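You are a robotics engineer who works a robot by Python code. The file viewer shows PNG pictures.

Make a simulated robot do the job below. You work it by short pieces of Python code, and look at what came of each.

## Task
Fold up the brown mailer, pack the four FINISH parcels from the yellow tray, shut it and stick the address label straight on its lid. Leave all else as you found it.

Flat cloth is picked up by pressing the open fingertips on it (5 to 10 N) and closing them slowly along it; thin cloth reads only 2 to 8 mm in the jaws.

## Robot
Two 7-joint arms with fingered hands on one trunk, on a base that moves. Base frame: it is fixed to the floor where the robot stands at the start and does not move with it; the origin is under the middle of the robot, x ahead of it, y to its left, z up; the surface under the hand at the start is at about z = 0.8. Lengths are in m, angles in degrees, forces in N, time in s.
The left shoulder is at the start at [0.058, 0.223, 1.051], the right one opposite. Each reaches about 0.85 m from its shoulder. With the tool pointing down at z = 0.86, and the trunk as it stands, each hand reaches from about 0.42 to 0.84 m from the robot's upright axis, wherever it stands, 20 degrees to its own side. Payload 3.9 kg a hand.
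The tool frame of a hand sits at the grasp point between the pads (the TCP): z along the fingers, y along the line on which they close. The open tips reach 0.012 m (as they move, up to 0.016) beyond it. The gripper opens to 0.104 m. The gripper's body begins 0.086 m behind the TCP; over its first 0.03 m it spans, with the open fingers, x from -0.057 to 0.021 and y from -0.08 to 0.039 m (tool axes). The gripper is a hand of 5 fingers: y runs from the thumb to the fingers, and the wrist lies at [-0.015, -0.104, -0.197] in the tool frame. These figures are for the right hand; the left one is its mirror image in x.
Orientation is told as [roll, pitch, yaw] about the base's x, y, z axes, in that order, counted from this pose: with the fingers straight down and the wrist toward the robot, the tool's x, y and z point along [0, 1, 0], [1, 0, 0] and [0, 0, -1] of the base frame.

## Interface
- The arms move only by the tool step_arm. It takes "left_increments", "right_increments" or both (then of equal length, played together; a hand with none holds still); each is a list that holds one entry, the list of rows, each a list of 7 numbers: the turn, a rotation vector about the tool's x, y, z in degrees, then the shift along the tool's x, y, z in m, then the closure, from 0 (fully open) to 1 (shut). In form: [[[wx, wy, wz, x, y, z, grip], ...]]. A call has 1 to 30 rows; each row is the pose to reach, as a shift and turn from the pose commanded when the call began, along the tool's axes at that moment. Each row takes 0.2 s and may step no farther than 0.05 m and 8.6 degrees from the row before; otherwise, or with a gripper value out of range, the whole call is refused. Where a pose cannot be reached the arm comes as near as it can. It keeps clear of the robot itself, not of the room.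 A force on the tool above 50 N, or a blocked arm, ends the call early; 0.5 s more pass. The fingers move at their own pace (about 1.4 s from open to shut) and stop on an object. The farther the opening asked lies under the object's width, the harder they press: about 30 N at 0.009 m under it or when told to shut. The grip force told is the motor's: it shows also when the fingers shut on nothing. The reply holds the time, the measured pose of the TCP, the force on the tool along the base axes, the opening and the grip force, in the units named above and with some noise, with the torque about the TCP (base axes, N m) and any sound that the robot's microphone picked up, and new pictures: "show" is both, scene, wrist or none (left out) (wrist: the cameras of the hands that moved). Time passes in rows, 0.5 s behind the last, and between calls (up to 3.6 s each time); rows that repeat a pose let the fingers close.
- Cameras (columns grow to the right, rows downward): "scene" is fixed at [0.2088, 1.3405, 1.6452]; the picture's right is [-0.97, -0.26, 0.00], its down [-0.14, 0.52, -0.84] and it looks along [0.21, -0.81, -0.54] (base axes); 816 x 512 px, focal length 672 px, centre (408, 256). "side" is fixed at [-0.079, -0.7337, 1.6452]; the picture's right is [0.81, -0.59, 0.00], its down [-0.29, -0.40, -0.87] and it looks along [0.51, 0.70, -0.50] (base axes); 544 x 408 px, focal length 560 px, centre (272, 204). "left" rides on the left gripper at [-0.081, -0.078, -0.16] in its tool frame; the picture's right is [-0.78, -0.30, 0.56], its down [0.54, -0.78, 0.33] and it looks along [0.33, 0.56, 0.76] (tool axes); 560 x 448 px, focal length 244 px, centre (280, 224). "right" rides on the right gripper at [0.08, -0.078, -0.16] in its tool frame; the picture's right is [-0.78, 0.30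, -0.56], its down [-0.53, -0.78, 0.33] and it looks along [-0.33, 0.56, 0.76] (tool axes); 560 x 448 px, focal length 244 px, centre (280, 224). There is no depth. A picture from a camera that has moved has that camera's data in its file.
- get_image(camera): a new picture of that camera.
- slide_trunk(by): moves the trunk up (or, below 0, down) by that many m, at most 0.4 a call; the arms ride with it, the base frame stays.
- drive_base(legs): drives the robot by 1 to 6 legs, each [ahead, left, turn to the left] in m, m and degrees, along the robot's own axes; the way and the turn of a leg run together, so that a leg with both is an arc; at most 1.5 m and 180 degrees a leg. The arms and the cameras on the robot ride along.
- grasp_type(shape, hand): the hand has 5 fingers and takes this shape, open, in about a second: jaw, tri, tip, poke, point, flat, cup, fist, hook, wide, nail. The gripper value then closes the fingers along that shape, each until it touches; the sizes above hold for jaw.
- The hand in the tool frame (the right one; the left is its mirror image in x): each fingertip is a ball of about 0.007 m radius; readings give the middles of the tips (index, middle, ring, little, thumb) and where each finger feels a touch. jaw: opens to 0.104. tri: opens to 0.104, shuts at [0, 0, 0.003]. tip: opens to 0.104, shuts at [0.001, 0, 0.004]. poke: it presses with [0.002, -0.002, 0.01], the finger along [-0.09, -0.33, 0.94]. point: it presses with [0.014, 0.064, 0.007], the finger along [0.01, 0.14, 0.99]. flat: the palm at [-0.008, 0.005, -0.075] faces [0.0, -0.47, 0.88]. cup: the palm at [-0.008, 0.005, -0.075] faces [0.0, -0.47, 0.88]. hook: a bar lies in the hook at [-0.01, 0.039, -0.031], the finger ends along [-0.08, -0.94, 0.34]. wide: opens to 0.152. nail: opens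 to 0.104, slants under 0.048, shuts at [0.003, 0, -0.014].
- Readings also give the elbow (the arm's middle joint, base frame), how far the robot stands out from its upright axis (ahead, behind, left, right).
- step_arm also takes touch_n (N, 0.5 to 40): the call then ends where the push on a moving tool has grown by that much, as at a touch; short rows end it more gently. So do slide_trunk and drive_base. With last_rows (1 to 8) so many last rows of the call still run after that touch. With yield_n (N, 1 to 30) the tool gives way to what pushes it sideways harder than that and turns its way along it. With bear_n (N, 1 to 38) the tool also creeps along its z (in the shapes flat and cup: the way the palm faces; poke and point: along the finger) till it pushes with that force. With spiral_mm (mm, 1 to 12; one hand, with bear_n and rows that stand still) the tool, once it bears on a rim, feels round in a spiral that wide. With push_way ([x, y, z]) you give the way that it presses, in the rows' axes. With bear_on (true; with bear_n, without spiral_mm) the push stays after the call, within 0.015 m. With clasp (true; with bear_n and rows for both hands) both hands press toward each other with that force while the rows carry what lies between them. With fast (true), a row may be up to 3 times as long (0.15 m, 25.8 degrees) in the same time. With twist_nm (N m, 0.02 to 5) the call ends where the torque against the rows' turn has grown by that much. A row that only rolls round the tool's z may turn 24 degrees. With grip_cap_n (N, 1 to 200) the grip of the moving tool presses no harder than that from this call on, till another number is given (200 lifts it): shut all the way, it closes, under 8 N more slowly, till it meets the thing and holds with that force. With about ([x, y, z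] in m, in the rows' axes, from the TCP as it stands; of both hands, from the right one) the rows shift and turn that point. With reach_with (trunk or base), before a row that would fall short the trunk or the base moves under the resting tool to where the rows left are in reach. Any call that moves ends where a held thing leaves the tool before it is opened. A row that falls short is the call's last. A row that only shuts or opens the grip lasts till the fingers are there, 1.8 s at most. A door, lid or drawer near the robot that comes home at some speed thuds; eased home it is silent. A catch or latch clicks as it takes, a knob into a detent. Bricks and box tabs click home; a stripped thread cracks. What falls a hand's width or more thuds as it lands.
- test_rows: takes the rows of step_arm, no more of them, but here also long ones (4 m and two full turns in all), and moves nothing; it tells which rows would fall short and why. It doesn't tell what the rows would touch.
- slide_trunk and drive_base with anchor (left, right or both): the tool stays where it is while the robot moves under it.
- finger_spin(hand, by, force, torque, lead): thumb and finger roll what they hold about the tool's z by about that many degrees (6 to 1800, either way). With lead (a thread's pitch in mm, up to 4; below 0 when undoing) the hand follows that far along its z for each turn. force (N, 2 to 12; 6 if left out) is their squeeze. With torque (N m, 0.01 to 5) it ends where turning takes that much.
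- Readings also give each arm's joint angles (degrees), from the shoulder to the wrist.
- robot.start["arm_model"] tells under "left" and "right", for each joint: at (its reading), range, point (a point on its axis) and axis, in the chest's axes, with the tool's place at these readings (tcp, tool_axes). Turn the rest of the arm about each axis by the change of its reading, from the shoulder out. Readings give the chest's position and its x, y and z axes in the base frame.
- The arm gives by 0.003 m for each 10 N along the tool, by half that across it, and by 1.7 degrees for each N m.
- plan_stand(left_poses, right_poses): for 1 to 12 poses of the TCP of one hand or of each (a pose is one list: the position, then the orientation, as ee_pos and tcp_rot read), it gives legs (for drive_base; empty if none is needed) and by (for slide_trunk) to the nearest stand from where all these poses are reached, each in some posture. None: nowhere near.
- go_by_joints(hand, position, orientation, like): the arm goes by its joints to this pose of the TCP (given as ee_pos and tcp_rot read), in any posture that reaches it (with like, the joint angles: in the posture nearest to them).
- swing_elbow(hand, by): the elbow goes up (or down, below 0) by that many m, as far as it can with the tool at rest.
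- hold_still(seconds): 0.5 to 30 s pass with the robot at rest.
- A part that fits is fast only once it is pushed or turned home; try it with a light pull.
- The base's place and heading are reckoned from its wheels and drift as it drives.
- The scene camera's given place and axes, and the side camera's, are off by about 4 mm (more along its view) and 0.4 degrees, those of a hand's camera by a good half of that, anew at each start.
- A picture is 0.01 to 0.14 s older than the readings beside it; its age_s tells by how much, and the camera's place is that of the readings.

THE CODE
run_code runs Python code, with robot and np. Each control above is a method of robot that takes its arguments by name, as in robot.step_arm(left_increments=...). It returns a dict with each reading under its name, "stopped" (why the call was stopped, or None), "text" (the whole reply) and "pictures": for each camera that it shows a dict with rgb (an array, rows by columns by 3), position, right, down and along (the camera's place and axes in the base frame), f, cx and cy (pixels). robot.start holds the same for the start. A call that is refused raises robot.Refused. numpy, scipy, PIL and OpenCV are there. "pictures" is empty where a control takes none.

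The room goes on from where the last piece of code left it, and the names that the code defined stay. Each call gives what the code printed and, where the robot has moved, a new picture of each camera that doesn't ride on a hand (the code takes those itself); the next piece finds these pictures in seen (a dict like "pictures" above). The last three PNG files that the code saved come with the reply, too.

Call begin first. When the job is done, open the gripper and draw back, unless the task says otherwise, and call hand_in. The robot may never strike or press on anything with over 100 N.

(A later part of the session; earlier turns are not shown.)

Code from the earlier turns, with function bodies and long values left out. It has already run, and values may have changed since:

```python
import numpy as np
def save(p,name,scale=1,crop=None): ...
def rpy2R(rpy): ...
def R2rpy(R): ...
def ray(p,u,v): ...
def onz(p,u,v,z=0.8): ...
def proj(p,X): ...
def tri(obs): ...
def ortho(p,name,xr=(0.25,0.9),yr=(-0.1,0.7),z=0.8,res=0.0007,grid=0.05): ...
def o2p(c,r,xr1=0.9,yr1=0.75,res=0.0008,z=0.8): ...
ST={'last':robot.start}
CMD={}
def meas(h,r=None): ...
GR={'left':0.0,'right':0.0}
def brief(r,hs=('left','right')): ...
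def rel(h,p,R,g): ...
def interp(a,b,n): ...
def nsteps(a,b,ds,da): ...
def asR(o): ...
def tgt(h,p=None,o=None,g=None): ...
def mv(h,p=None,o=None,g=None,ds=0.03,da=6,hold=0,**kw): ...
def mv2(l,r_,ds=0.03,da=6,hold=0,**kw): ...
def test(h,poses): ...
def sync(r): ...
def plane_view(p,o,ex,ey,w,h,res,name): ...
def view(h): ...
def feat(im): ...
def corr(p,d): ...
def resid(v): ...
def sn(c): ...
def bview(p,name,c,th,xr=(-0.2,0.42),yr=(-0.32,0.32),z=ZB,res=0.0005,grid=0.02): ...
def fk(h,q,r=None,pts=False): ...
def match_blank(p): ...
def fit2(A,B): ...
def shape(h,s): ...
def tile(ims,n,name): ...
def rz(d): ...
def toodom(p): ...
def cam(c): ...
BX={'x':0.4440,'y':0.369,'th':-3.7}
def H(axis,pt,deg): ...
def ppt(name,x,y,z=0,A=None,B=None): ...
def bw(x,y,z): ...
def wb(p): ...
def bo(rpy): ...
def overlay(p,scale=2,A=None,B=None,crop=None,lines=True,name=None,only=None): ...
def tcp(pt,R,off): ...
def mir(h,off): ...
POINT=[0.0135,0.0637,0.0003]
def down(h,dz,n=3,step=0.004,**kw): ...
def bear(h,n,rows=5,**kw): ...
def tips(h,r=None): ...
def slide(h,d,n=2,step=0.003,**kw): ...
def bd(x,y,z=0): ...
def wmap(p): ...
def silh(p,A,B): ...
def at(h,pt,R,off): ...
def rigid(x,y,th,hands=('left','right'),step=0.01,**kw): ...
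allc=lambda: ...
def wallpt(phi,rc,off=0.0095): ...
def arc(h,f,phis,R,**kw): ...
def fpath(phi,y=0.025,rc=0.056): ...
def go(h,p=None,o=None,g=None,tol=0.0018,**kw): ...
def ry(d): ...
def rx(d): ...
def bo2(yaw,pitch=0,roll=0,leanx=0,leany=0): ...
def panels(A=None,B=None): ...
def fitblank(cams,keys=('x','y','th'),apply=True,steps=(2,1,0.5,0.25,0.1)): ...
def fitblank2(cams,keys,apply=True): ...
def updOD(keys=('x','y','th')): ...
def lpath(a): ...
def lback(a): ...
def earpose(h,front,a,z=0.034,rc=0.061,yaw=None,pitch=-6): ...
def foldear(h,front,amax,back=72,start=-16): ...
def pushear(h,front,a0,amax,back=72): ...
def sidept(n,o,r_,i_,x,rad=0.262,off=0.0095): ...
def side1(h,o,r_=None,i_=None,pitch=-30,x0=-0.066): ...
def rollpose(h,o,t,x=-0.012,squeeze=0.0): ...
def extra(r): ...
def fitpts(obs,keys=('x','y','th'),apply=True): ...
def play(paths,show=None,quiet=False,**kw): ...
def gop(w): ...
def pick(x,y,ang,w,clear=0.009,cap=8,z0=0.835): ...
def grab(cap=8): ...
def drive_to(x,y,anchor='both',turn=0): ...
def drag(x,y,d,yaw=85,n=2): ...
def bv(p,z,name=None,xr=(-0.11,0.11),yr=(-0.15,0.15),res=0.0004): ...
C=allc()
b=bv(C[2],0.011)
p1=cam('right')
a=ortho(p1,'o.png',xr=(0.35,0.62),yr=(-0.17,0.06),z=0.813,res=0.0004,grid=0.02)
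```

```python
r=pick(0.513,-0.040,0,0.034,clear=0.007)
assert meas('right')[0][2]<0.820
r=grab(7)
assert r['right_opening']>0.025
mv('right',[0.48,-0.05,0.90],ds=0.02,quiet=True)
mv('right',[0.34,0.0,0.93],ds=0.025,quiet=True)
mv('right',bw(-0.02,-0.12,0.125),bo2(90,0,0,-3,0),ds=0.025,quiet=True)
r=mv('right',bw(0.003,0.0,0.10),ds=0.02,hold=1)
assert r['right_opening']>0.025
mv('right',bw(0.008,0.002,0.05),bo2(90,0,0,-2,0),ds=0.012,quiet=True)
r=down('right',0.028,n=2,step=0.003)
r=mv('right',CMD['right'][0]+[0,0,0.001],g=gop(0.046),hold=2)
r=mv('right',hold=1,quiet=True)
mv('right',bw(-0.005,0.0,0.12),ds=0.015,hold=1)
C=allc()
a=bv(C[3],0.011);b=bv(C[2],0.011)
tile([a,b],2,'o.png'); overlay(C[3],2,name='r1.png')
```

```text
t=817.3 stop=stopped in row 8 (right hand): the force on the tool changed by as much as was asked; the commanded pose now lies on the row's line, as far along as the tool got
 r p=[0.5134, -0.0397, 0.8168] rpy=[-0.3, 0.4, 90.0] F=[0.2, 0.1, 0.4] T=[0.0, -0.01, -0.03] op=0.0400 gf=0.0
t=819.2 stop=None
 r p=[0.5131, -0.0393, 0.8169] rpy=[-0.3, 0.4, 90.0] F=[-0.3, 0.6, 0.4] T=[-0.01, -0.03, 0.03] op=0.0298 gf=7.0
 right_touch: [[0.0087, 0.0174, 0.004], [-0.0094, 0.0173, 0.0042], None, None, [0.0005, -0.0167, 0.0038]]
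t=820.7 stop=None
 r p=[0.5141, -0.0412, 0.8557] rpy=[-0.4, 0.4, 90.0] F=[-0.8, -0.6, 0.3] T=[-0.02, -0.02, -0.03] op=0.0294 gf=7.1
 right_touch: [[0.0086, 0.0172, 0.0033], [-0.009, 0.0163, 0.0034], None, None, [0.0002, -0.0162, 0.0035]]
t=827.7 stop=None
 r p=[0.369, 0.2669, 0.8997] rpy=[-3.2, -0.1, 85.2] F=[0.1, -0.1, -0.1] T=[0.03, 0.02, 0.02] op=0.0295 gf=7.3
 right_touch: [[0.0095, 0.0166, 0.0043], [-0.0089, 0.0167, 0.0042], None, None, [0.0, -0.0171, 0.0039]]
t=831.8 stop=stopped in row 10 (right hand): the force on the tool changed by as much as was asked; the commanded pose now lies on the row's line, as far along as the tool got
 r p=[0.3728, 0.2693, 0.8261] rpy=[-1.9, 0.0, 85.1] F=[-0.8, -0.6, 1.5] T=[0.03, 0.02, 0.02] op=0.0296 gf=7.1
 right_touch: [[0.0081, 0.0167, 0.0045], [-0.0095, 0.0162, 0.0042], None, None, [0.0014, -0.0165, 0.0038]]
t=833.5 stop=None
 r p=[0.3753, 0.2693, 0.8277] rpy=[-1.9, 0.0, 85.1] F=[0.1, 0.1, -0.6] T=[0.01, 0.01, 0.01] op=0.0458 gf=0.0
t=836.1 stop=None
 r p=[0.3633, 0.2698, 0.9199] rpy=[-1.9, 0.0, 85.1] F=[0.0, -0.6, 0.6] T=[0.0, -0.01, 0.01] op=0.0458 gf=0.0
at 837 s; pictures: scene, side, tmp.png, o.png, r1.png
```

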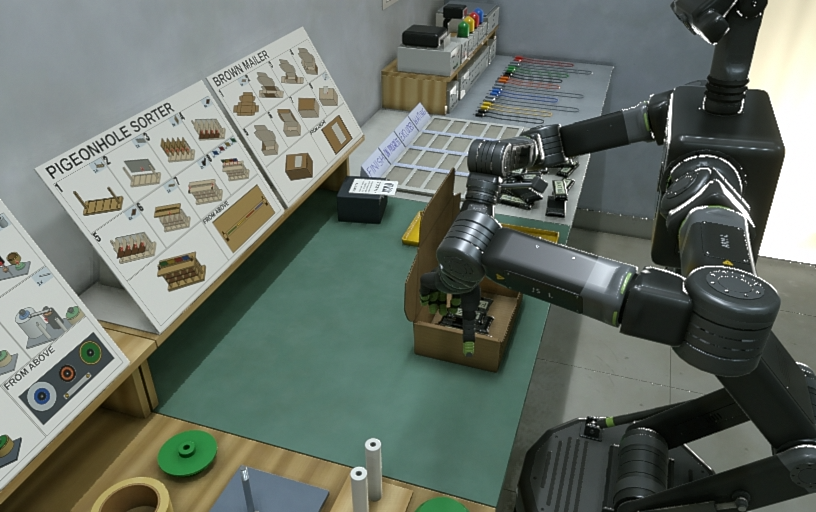

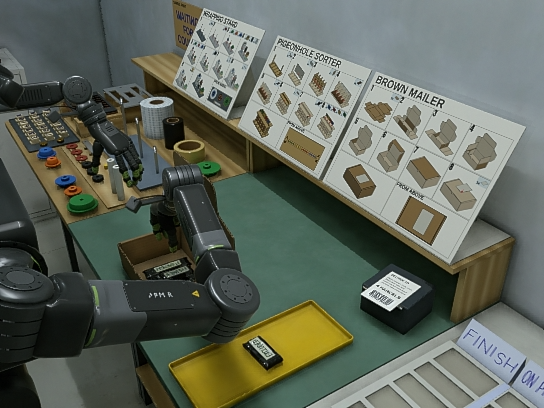

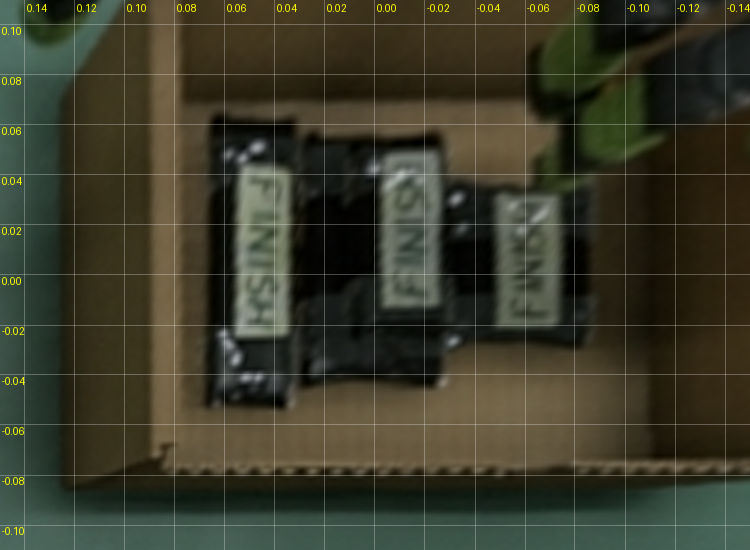

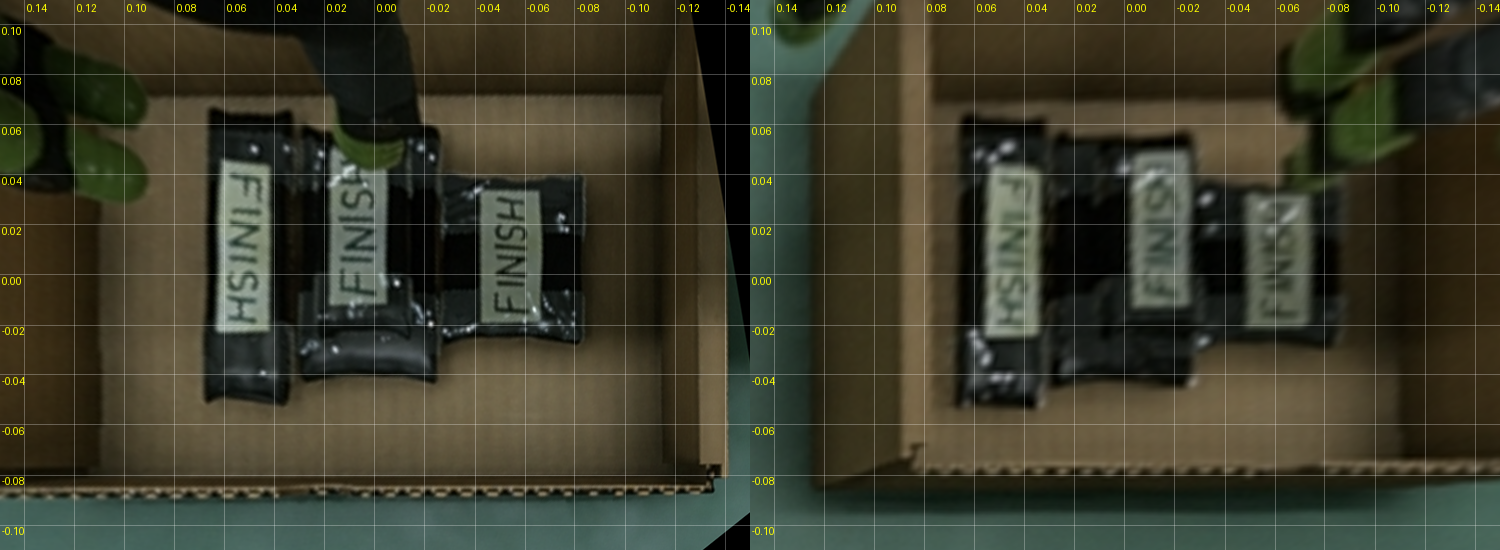

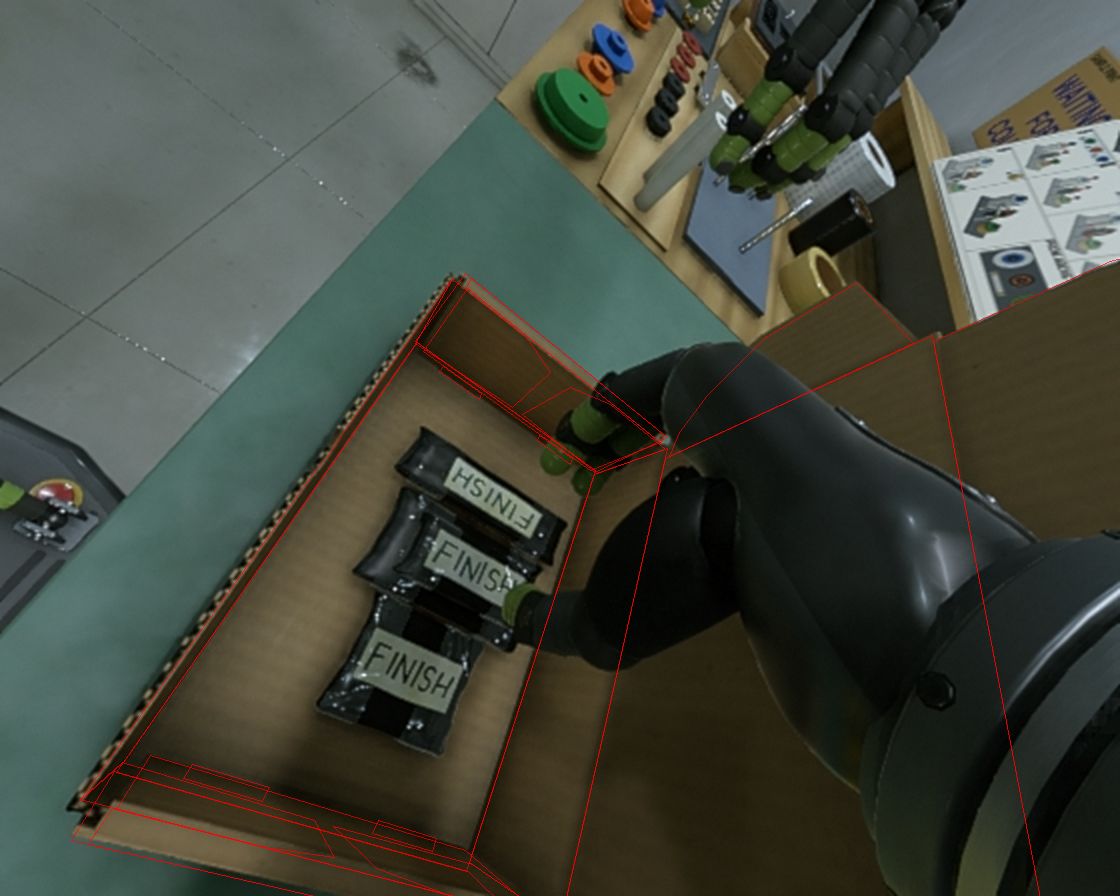

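```python
mv('right',bw(-0.03,-0.05,0.17),bo2(80),ds=0.025,quiet=True)
go('right',bw(-0.04,-0.2,0.18),bo2(55,0),g=0,quiet=True)
go('left',bw(-0.04,0.22,0.18),bo2(-55,0),quiet=True)
tp=bw(-0.57,0,0)
drive_to(tp[0],tp[1])
r=ST['last'];print(r['chest position'],r['left_joint angles'],r['right_joint angles'],r['left_elbow'],r['right_elbow'])
C=allc()
overlay(C[3],2,name='r1.png'); overlay(C[2],2,name='l1.png')
```

```text
t=849.9 stop=None
 l p=[0.3507, 0.4927, 0.9792] rpy=[0.2, 0.1, -60.4] F=[-0.1, 0.2, -0.3] T=[-0.01, 0.0, -0.03] op=0.0973 gf=0.0
 r p=[0.3134, 0.072, 0.9805] rpy=[0.4, 0.1, 50.2] F=[-0.1, -1.4, 0.3] T=[-0.04, -0.02, -0.03] op=0.0950 gf=0.0
[-0.1978, 0.3172, -4.7]
[-0.213, 0.3234, 1.1606] [65.6, 46.5, -45.5, 91.6, 83.4, -78.7, -20.4] [67.5, 46.6, -48.7, 92.6, 84.3, -76.9, -17.7] [0.0784, 0.7475, 1.0637] [0.0059, -0.1514, 1.0675]
at 850 s; pictures: scene, side, r1.png, l1.png
```

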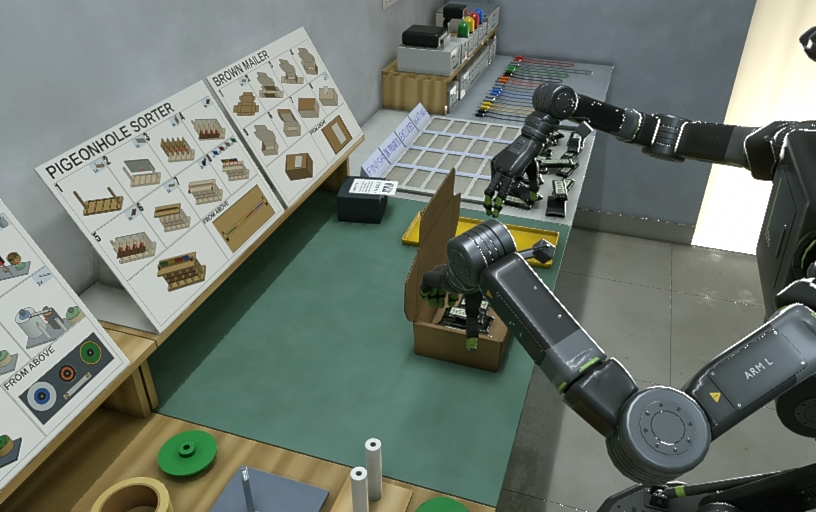

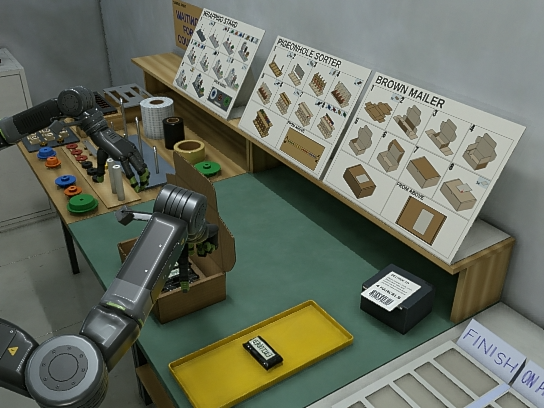

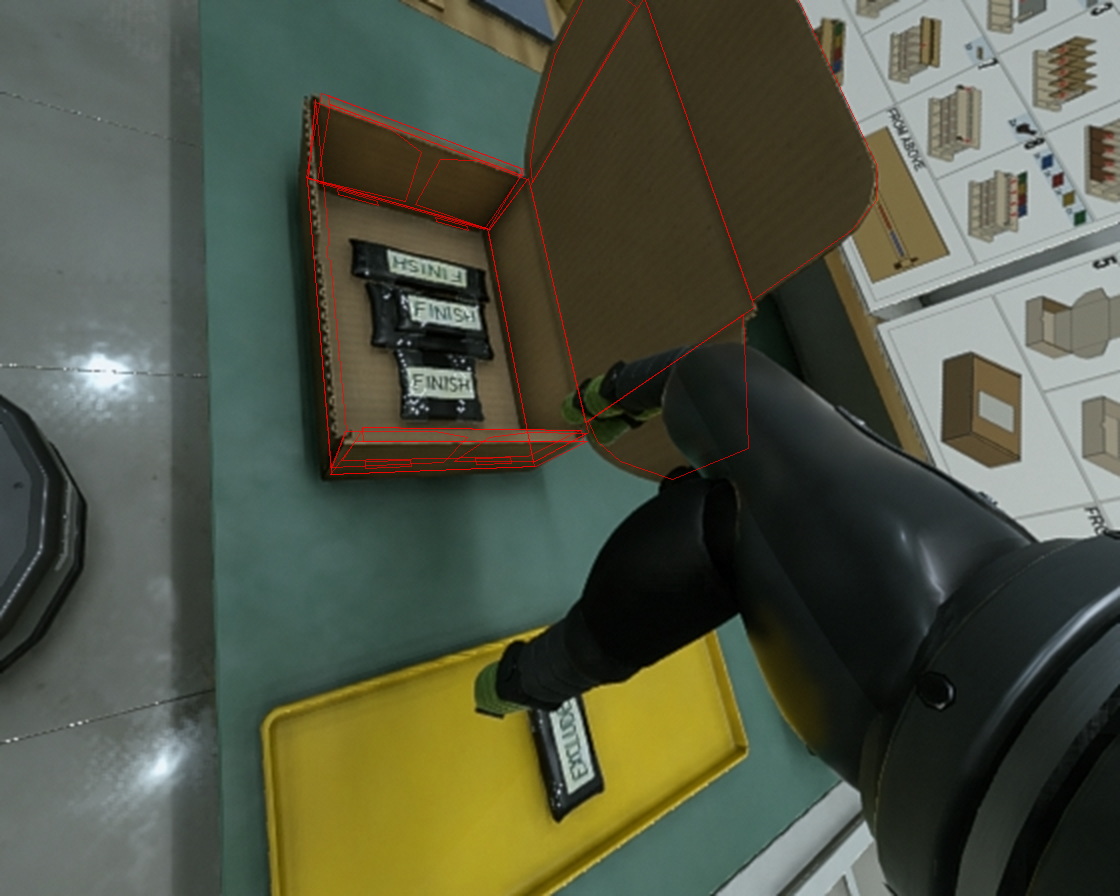

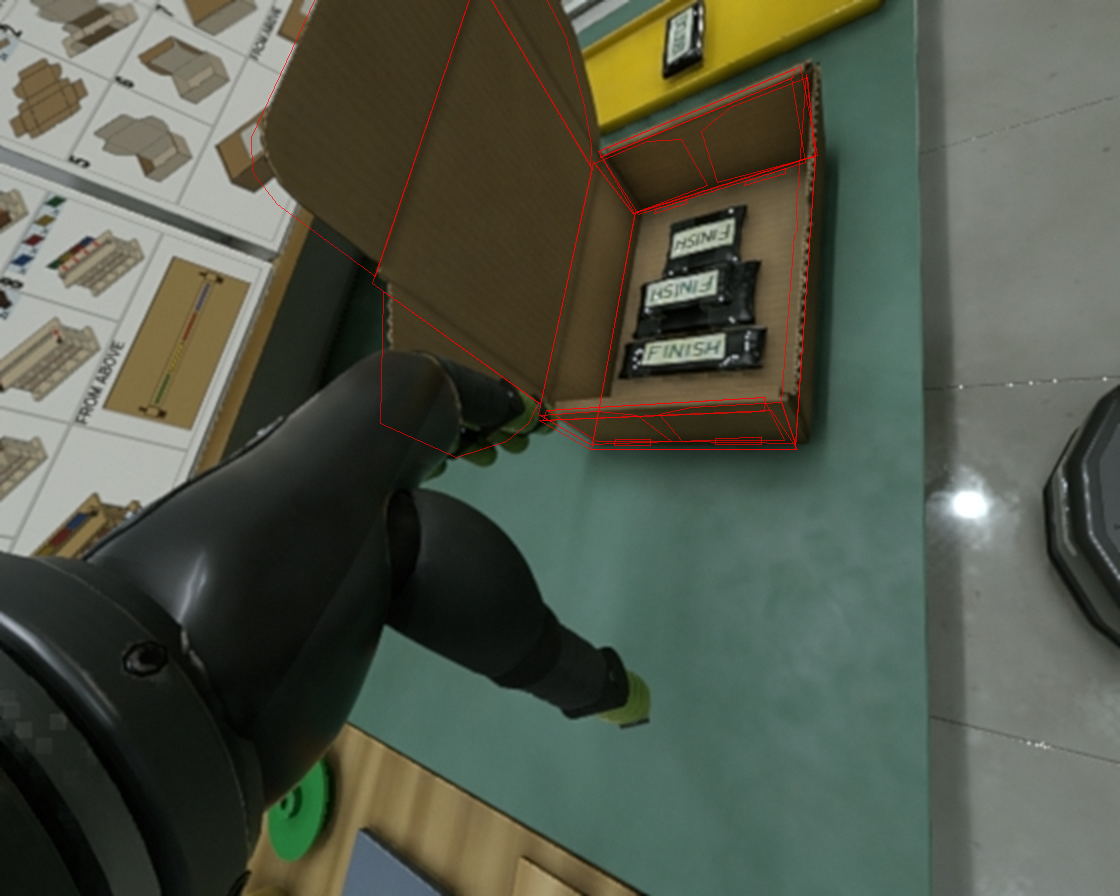

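```python
fitblank2([C[2],C[3]],['x','y','th','lid'])
overlay(C[3],2,name='r1.png'); overlay(C[2],2,name='l1.png')
for th in (0,45,90,130):
    print(th,wb(ppt('wL',0.25,0.177,0,A={'wL':th})).round(4),wb(ppt('wR',0.25,-0.177,0,A={'wR':th})).round(4))
print(wb(ppt('lid',0.152,0,0)),wb(ppt('lid',0.307,0,0)),wb(ppt('tuck',0.375,0,0)))
for h,s in(('left',1),('right',-1)):
    R=bo2(-20*s,-45)
    print(test(h,[(at(h,(0.0,0.25*s,0.18),R,POINT),R),(at(h,(0.095,0.19*s,0.16),R,POINT),R),(at(h,(0.03,0.10*s,0.16),R,POINT),R)]))
```

```text
fit {'x': 0.3605, 'y': 0.2675, 'th': -4.9, 'lid': 7.0073}
fit2 {'x': 0.3613, 'y': 0.2669, 'th': -5.0057, 'lid': 7.2986}
0 [0.0794 0.177  0.1722] [ 0.0794 -0.177   0.1722]
45 [0.0335 0.158  0.1695] [ 0.0335 -0.158   0.1695]
90 [0.0145 0.112  0.1684] [ 0.0145 -0.112   0.1684]
130 [0.0297 0.0702 0.1693] [ 0.0297 -0.0702  0.1693]
[ 8.50224661e-02 -1.86166671e-17  7.43246116e-02] [7.61037765e-02 2.96371734e-17 2.29067808e-01] [7.21910610e-02 2.08119137e-17 2.96955146e-01]
every row is in reach
left fingertips at the last pose, as now bent (base frame): [[0.4, 0.373, 0.953], [0.409, 0.387, 0.954], [0.413, 0.403, 0.957], [0.406, 0.424, 0.968], [0.327, 0.413, 0.872]]
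every row is in reach
right fingertips at the last pose, as now bent (base frame): [[0.381, 0.162, 0.955], [0.386, 0.144, 0.955], [0.305, 0.106, 0.949], [0.303, 0.093, 0.954], [0.301, 0.131, 0.873]]
at 853 s; pictures: scene, side, r1.png, l1.png
```

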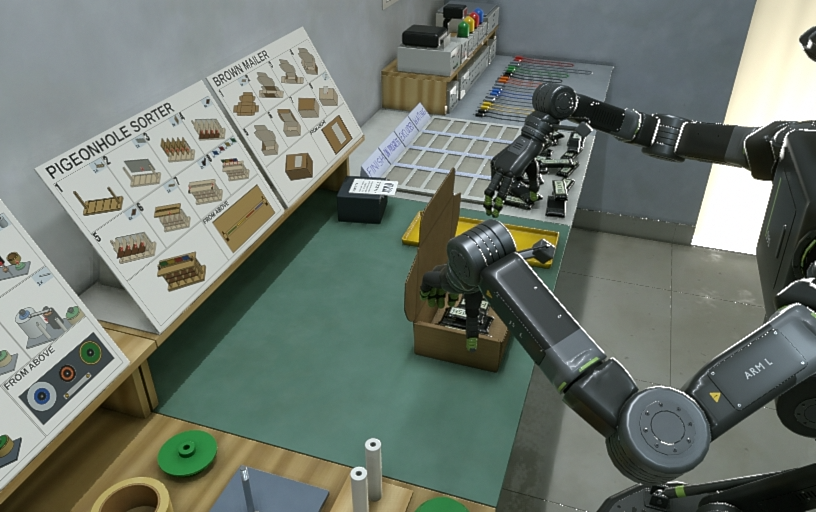

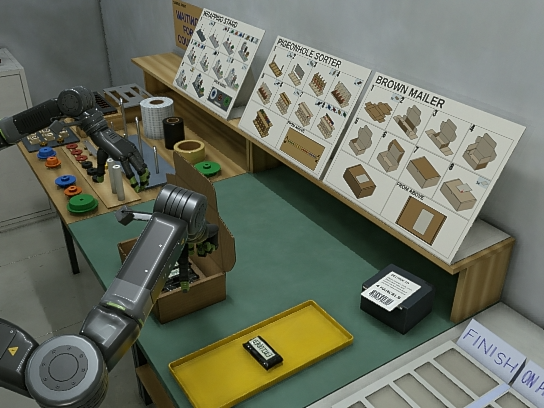

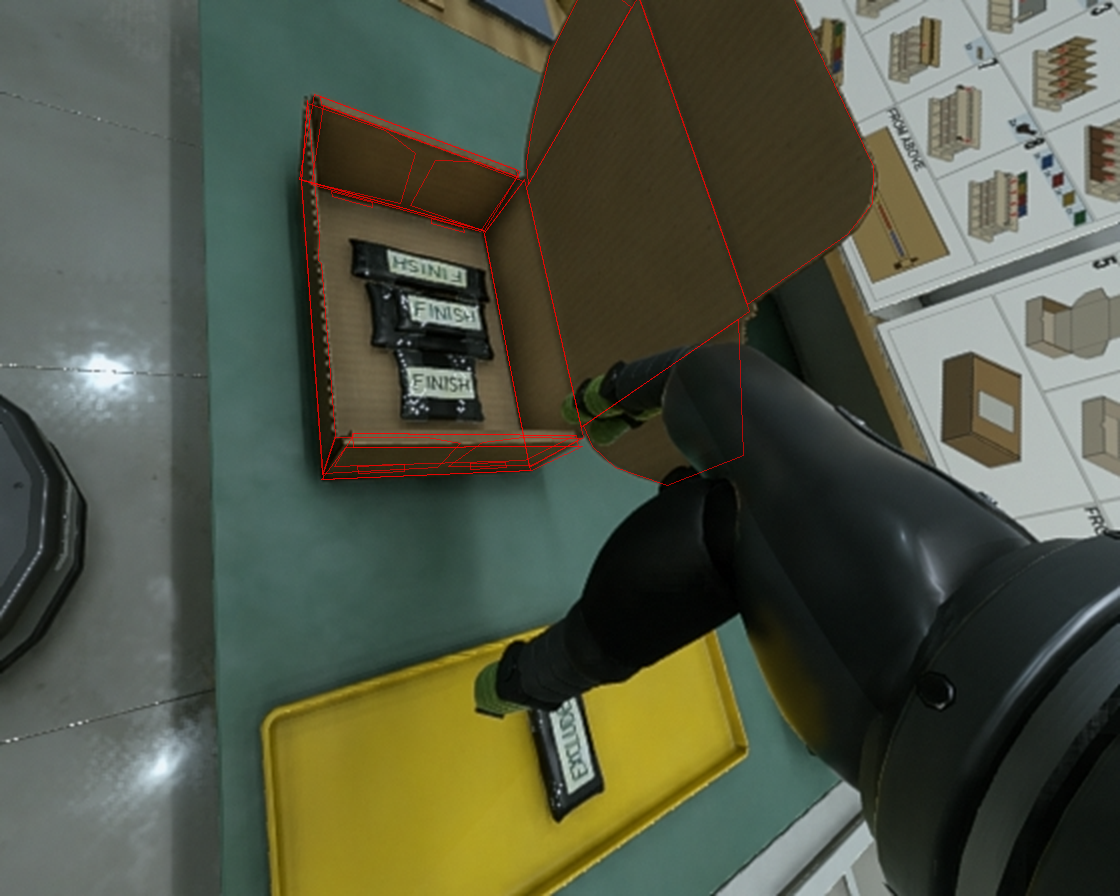

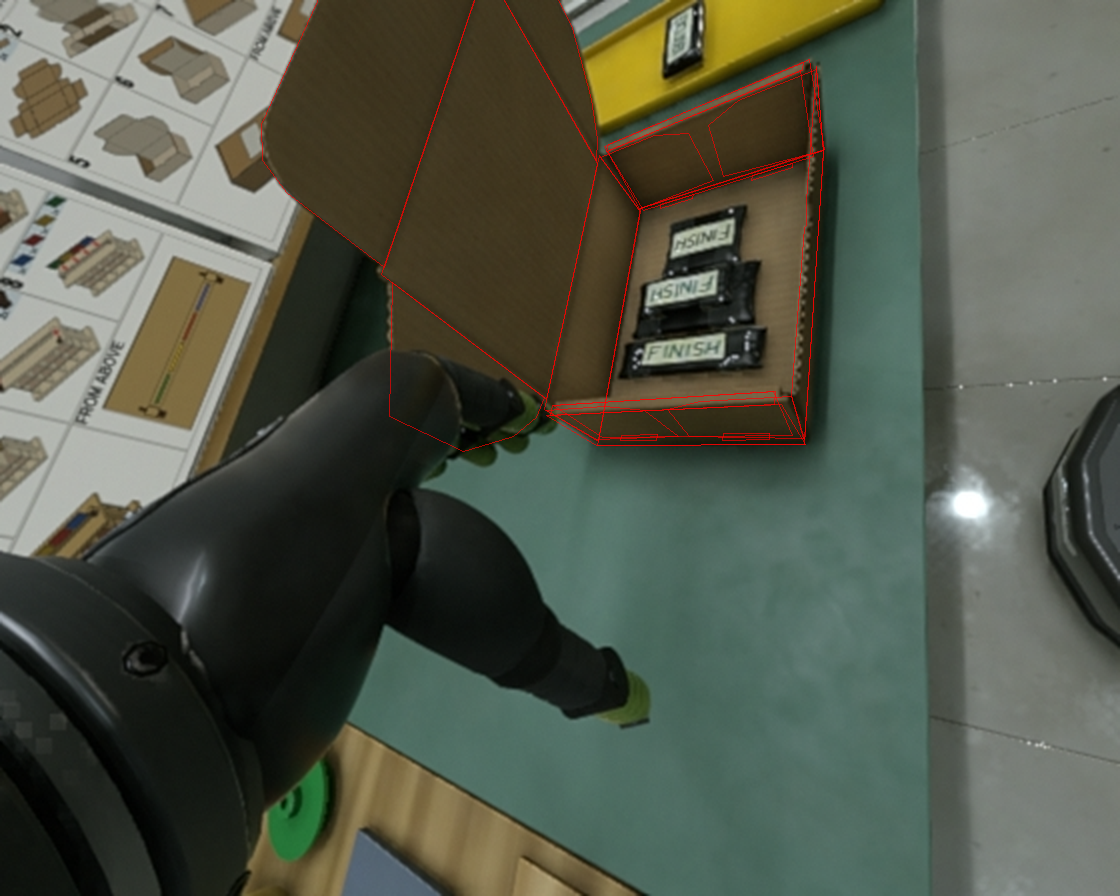

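```python
BX['x']=0.362
shape('left','point');r=shape('right','point');print(r['left_fingertips'],r['right_fingertips'])
AL=20
def RW(h): return bo2(-AL*(1 if h=='left' else -1),-45)
def both(f,**kw):
    a=f('left',1);b=f('right',-1)
    return mv2((a[0],a[1],a[2] if len(a)>2 else None),(b[0],b[1],b[2] if len(b)>2 else None),**kw)
def go2(f,**kw):
    r=both(f,hold=1,quiet=True,**kw)
    if r['stopped']: brief(r);return r
    for h in('left','right'): CMD[h]=meas(h)
    return both(f,hold=1)
def wingtip(th,s,gap=0.0,e=None):
    """fingertip centre (box frame) for wing angle th"""
    al=np.radians(AL);t=np.radians(th)
    e=np.interp(th,[0,40,70,200],[0.020,0.018,0.011,0.011]) if e is None else e
    c=np.array([0.0794,0.112]);u=np.array([-np.sin(t),np.cos(t)]);n=np.array([np.cos(t),np.sin(t)])
    if th<=90-AL:
        q=c+0.065*u+(0.0085+gap)*np.array([np.sin(al),np.cos(al)])+e*np.array([np.cos(al),-np.sin(al)])
    else:
        q=c+(0.065-e)*u+(0.0085+gap)*n
    return (q[0],s*q[1],0.16)
for t in (0,10,20,30,50,70,90,110,130): print(t,np.round(wingtip(t,1),4))
go2(lambda h,s:(at(h,(0.02,0.22*s,0.18),RW(h),POINT),RW(h)))
go2(lambda h,s:(at(h,wingtip(0,s,0.02),RW(h),POINT),RW(h)))
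go2(lambda h,s:(at(h,wingtip(0,s,0.007),RW(h),POINT),RW(h)))
tips('left');tips('right')
C=allc()
overlay(C[3],2,name='r1.png'); overlay(C[2],2,name='l1.png')
```

```text
[[-0.0141, 0.0625, -0.0005], [0.0101, -0.0065, -0.0569], [0.0247, -0.0102, -0.0618], [0.037, -0.0098, -0.0658], [-0.0166, 0.0302, -0.0271]] [[0.0124, 0.0618, 0.002], [-0.0097, -0.0068, -0.0556], [-0.0243, -0.0106, -0.0575], [-0.0369, -0.0113, -0.0607], [0.019, 0.0327, -0.0267]]
0 [0.1011 0.1781 0.16  ]
10 [0.0893 0.1773 0.16  ]
20 [0.0779 0.1746 0.16  ]
30 [0.0672 0.17   0.16  ]
50 [0.0472 0.1564 0.16  ]
70 [0.0316 0.1385 0.16  ]
90 [0.0254 0.1205 0.16  ]
110 [0.0257 0.1015 0.16  ]
130 [0.0326 0.0838 0.16  ]
t=861.8 stop=None
 l p=[0.3661, 0.5154, 0.9366] rpy=[0.2, -44.9, -25.0] F=[0.2, 0.9, 0.1] T=[0.02, 0.02, 0.0] op=0.0001 gf=0.0
 r p=[0.3231, 0.0215, 0.9361] rpy=[-0.5, -45.5, 15.3] F=[-1.5, 0.4, -0.7] T=[-0.01, 0.01, -0.04] op=0.0001 gf=0.1
t=864.7 stop=None
 l p=[0.4507, 0.4845, 0.916] rpy=[-0.5, -45.2, -24.6] F=[-0.4, -1.0, 0.0] T=[-0.01, -0.01, -0.01] op=0.0001 gf=0.1
 r p=[0.412, 0.0362, 0.9155] rpy=[0.4, -45.1, 14.7] F=[-0.7, 0.5, 0.0] T=[-0.02, 0.0, 0.01] op=0.0001 gf=0.0
t=866.0 stop=None
 l p=[0.4462, 0.4727, 0.9148] rpy=[0.1, -44.7, -25.1] F=[0.3, 0.0, 0.0] T=[0.0, 0.0, -0.01] op=0.0001 gf=0.1
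 r p=[0.4103, 0.0491, 0.9157] rpy=[-0.4, -45.0, 15.2] F=[-0.6, 0.9, 0.7] T=[-0.01, -0.01, 0.02] op=0.0001 gf=0.1
at 866 s; pictures: scene, side, r1.png, l1.png
```

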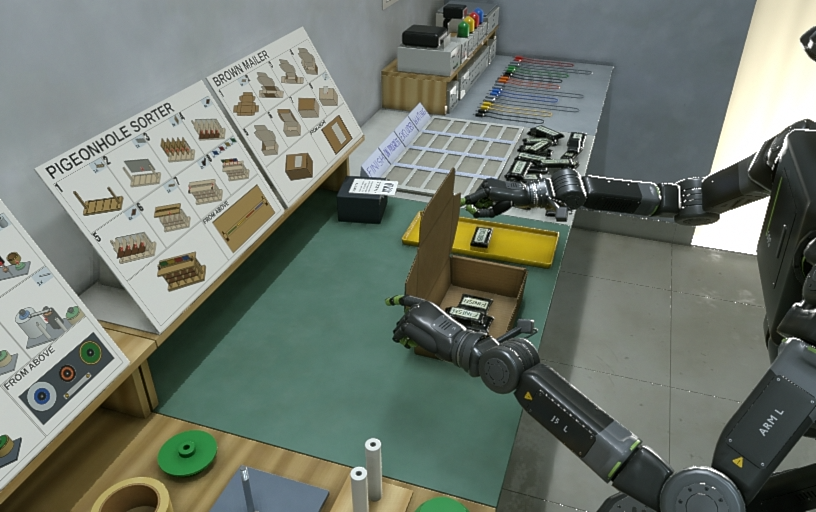

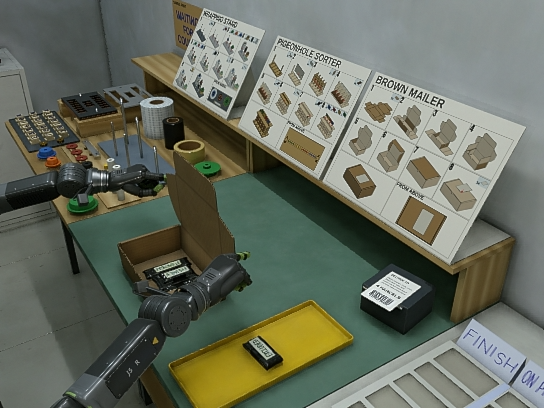

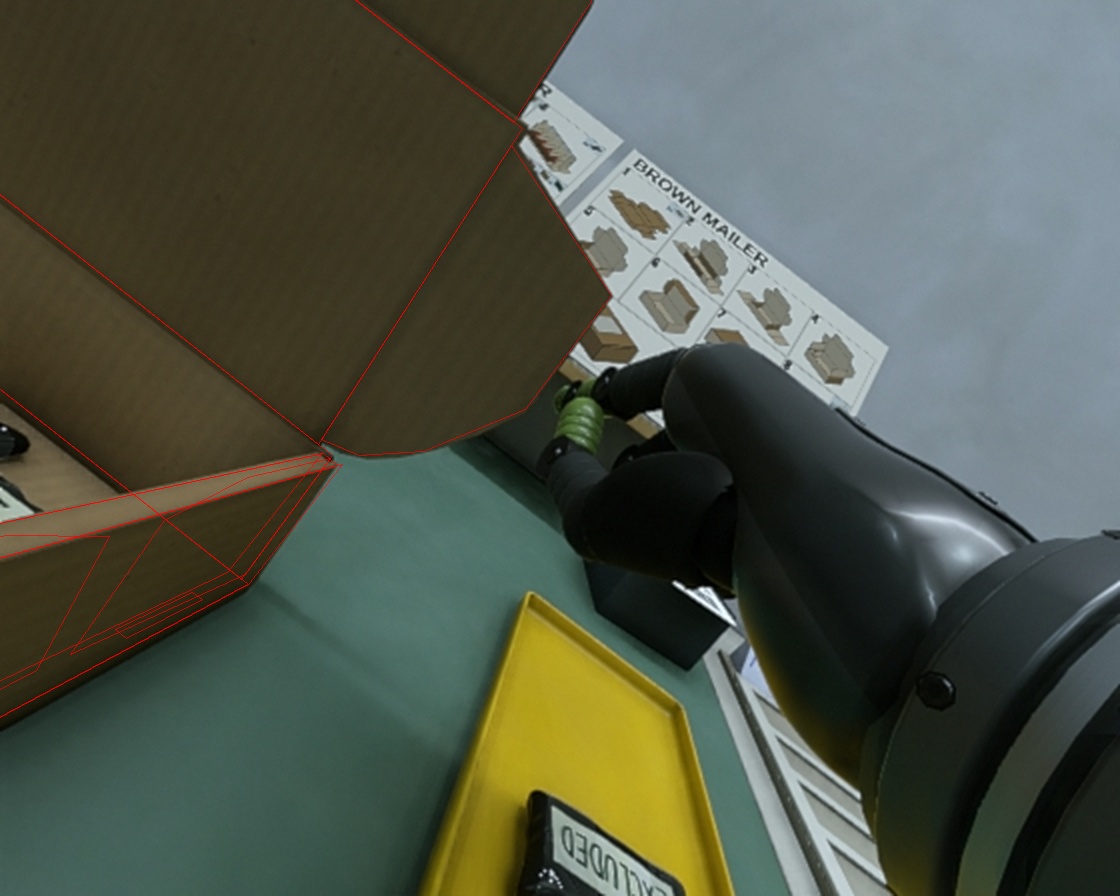

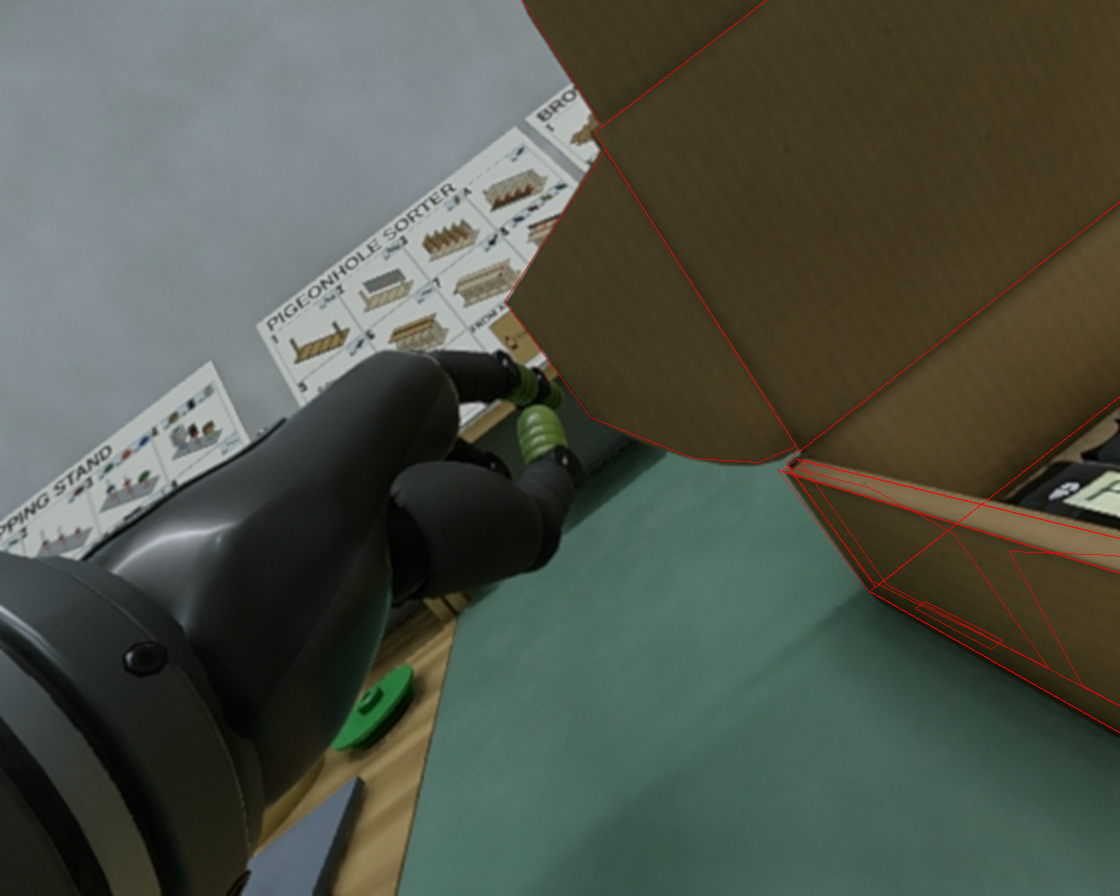

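```python
def wingpath(ths,gap=0.0,**kw):
    P={h:[(at(h,wingtip(t,s,gap),RW(h),POINT),RW(h),GR[h]) for t in ths] for h,s in(('left',1),('right',-1))}
    return play(P,**kw)
def tch(r=None):
    r=r or ST['last']
    for h in('left','right'):
        if h+'_touch' in r:
            p,R=meas(h);print(h,[None if q is None else wb(p+R@np.array(q)).round(4).tolist() for q in r[h+'_touch']])
r=both(lambda h,s:(at(h,wingtip(0,s,-0.001),RW(h),POINT),RW(h)),ds=0.001,hold=2,touch_n=4)
tch()
r=wingpath([3,6,9,12,15,18,21,24,27,30,30,30],gap=-0.001,touch_n=9);tch()
C=allc()
overlay(C[3],2,A={'wL':30,'wR':30},name='r1.png'); overlay(C[2],2,A={'wL':30,'wR':30},name='l1.png')
```

```text
t=868.1 stop=None
 l p=[0.4427, 0.4641, 0.9142] rpy=[0.0, -44.8, -25.0] F=[0.1, 0.1, 0.8] T=[0.01, -0.04, 0.01] op=0.0001 gf=0.0
 r p=[0.4081, 0.0579, 0.9152] rpy=[-0.3, -45.0, 15.1] F=[-0.1, 0.9, 0.1] T=[0.03, 0.0, 0.0] op=0.0001 gf=0.0
t=871.4 stop=stopped in row 12 (right hand): the force on the tool changed by as much as was asked; the commanded pose now lies on the row's line, as far along as the tool got
 l p=[0.4093, 0.4648, 0.9155] rpy=[-1.6, -45.4, -23.7] F=[-0.2, 4.8, 0.2] T=[-0.32, 0.05, 0.04] op=0.0001 gf=0.1
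 r p=[0.3759, 0.0608, 0.9151] rpy=[1.3, -45.0, 13.0] F=[0.3, -5.8, -1.4] T=[0.26, 0.01, -0.12] op=0.0001 gf=0.1
 left_touch: [[-0.0193, 0.0536, -0.0343], None, None, None, [-0.0211, 0.038, -0.0207]]
 right_touch: [[0.0218, 0.0619, -0.0154], None, None, None, None]
left [[0.0361, 0.1798, 0.1781], None, None, None, [0.0342, 0.1782, 0.1575]]
right [[0.0561, -0.1736, 0.1701], None, None, None, None]
at 871 s; pictures: scene, side, r1.png, l1.png
```

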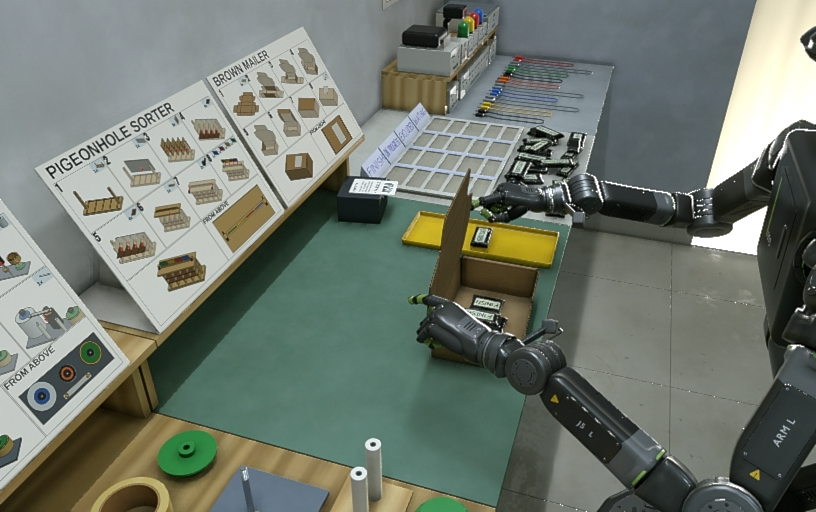

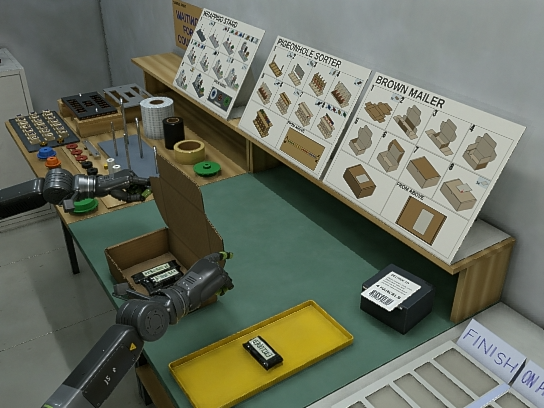

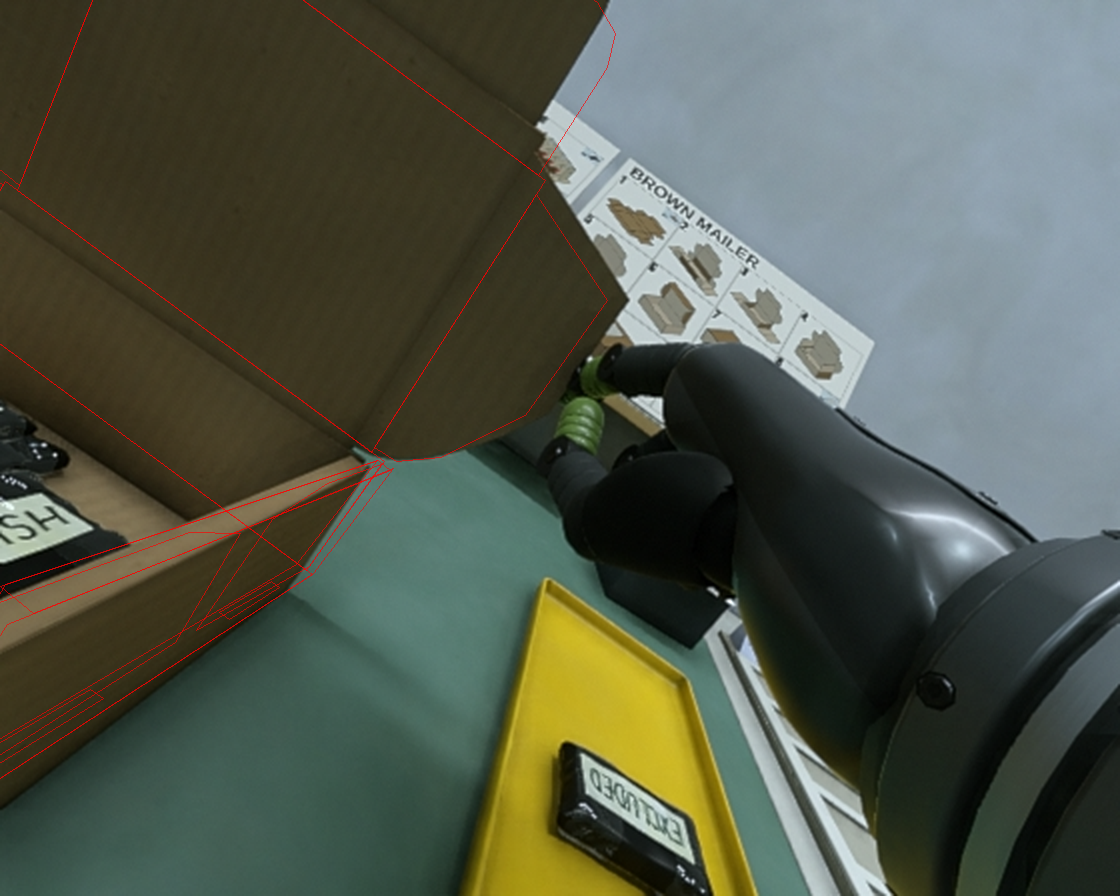

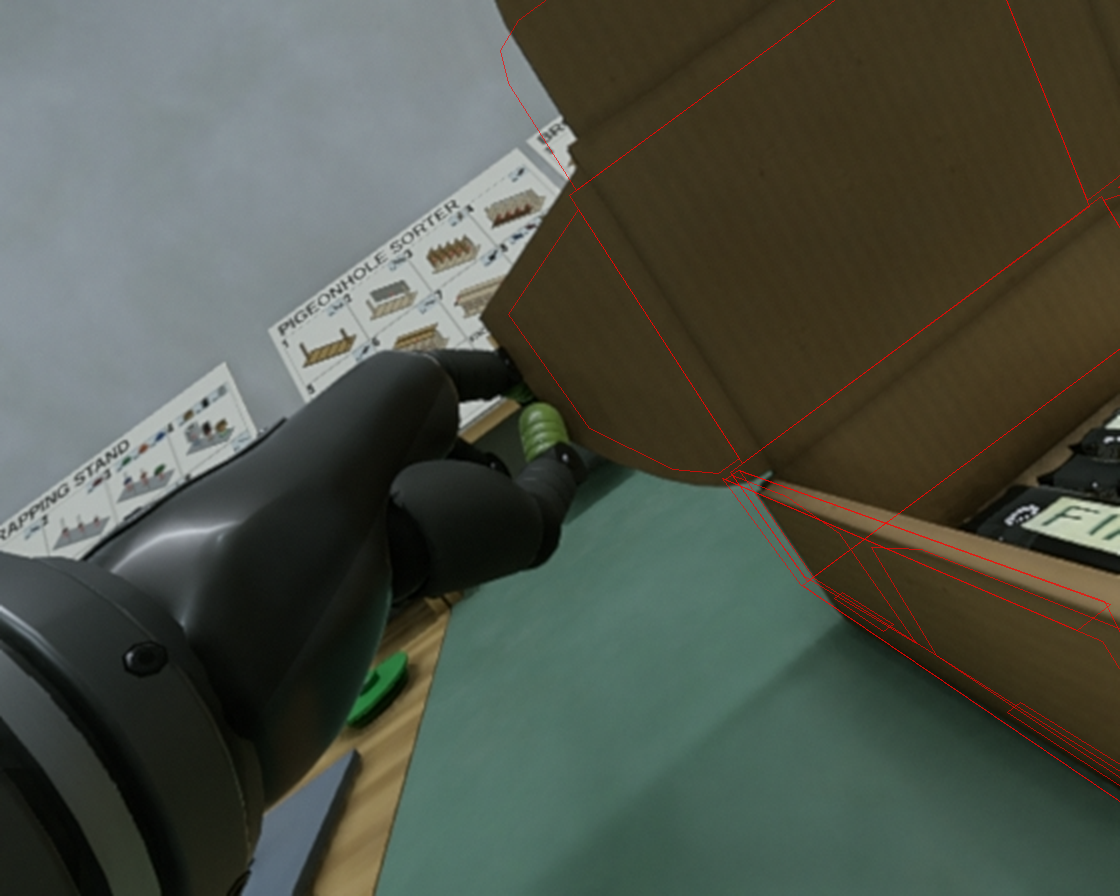

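```python
BX0=dict(BX)
BX['x']-=0.025
obs=[(C[3],'wR',(0.279,-0.177,0),(628/2,298/2)),(C[3],'lid',(0.307,-0.112,0),(545/2,131/2)),(C[3],'floor',(0.08,-0.1235,-0.002),(290/2,590/2)),(C[3],'lid',(0.152,-0.112,0),(352/2,447/2)),
(C[2],'wL',(0.279,0.177,0),(481/2,318/2)),(C[2],'lid',(0.307,0.112,0),(569/2,147/2)),(C[2],'floor',(0.08,0.1235,-0.002),(845/2,621/2)),(C[2],'lid',(0.152,0.112,0),(773/2,472/2))]
fitpts(obs,['x','y','th','lid','wL','wR'])
overlay(C[3],2,name='r1.png'); overlay(C[2],2,name='l1.png');overlay(C[0],3,name='s1.png',crop=(350,150,580,400))
```

```text
pts {'x': 0.3346, 'y': 0.2669, 'th': -1.9113, 'lid': 11.2734, 'wL': 1.1175, 'wR': 12.8825} 7.7
at 871 s; pictures: r1.png, l1.png, s1.png
```

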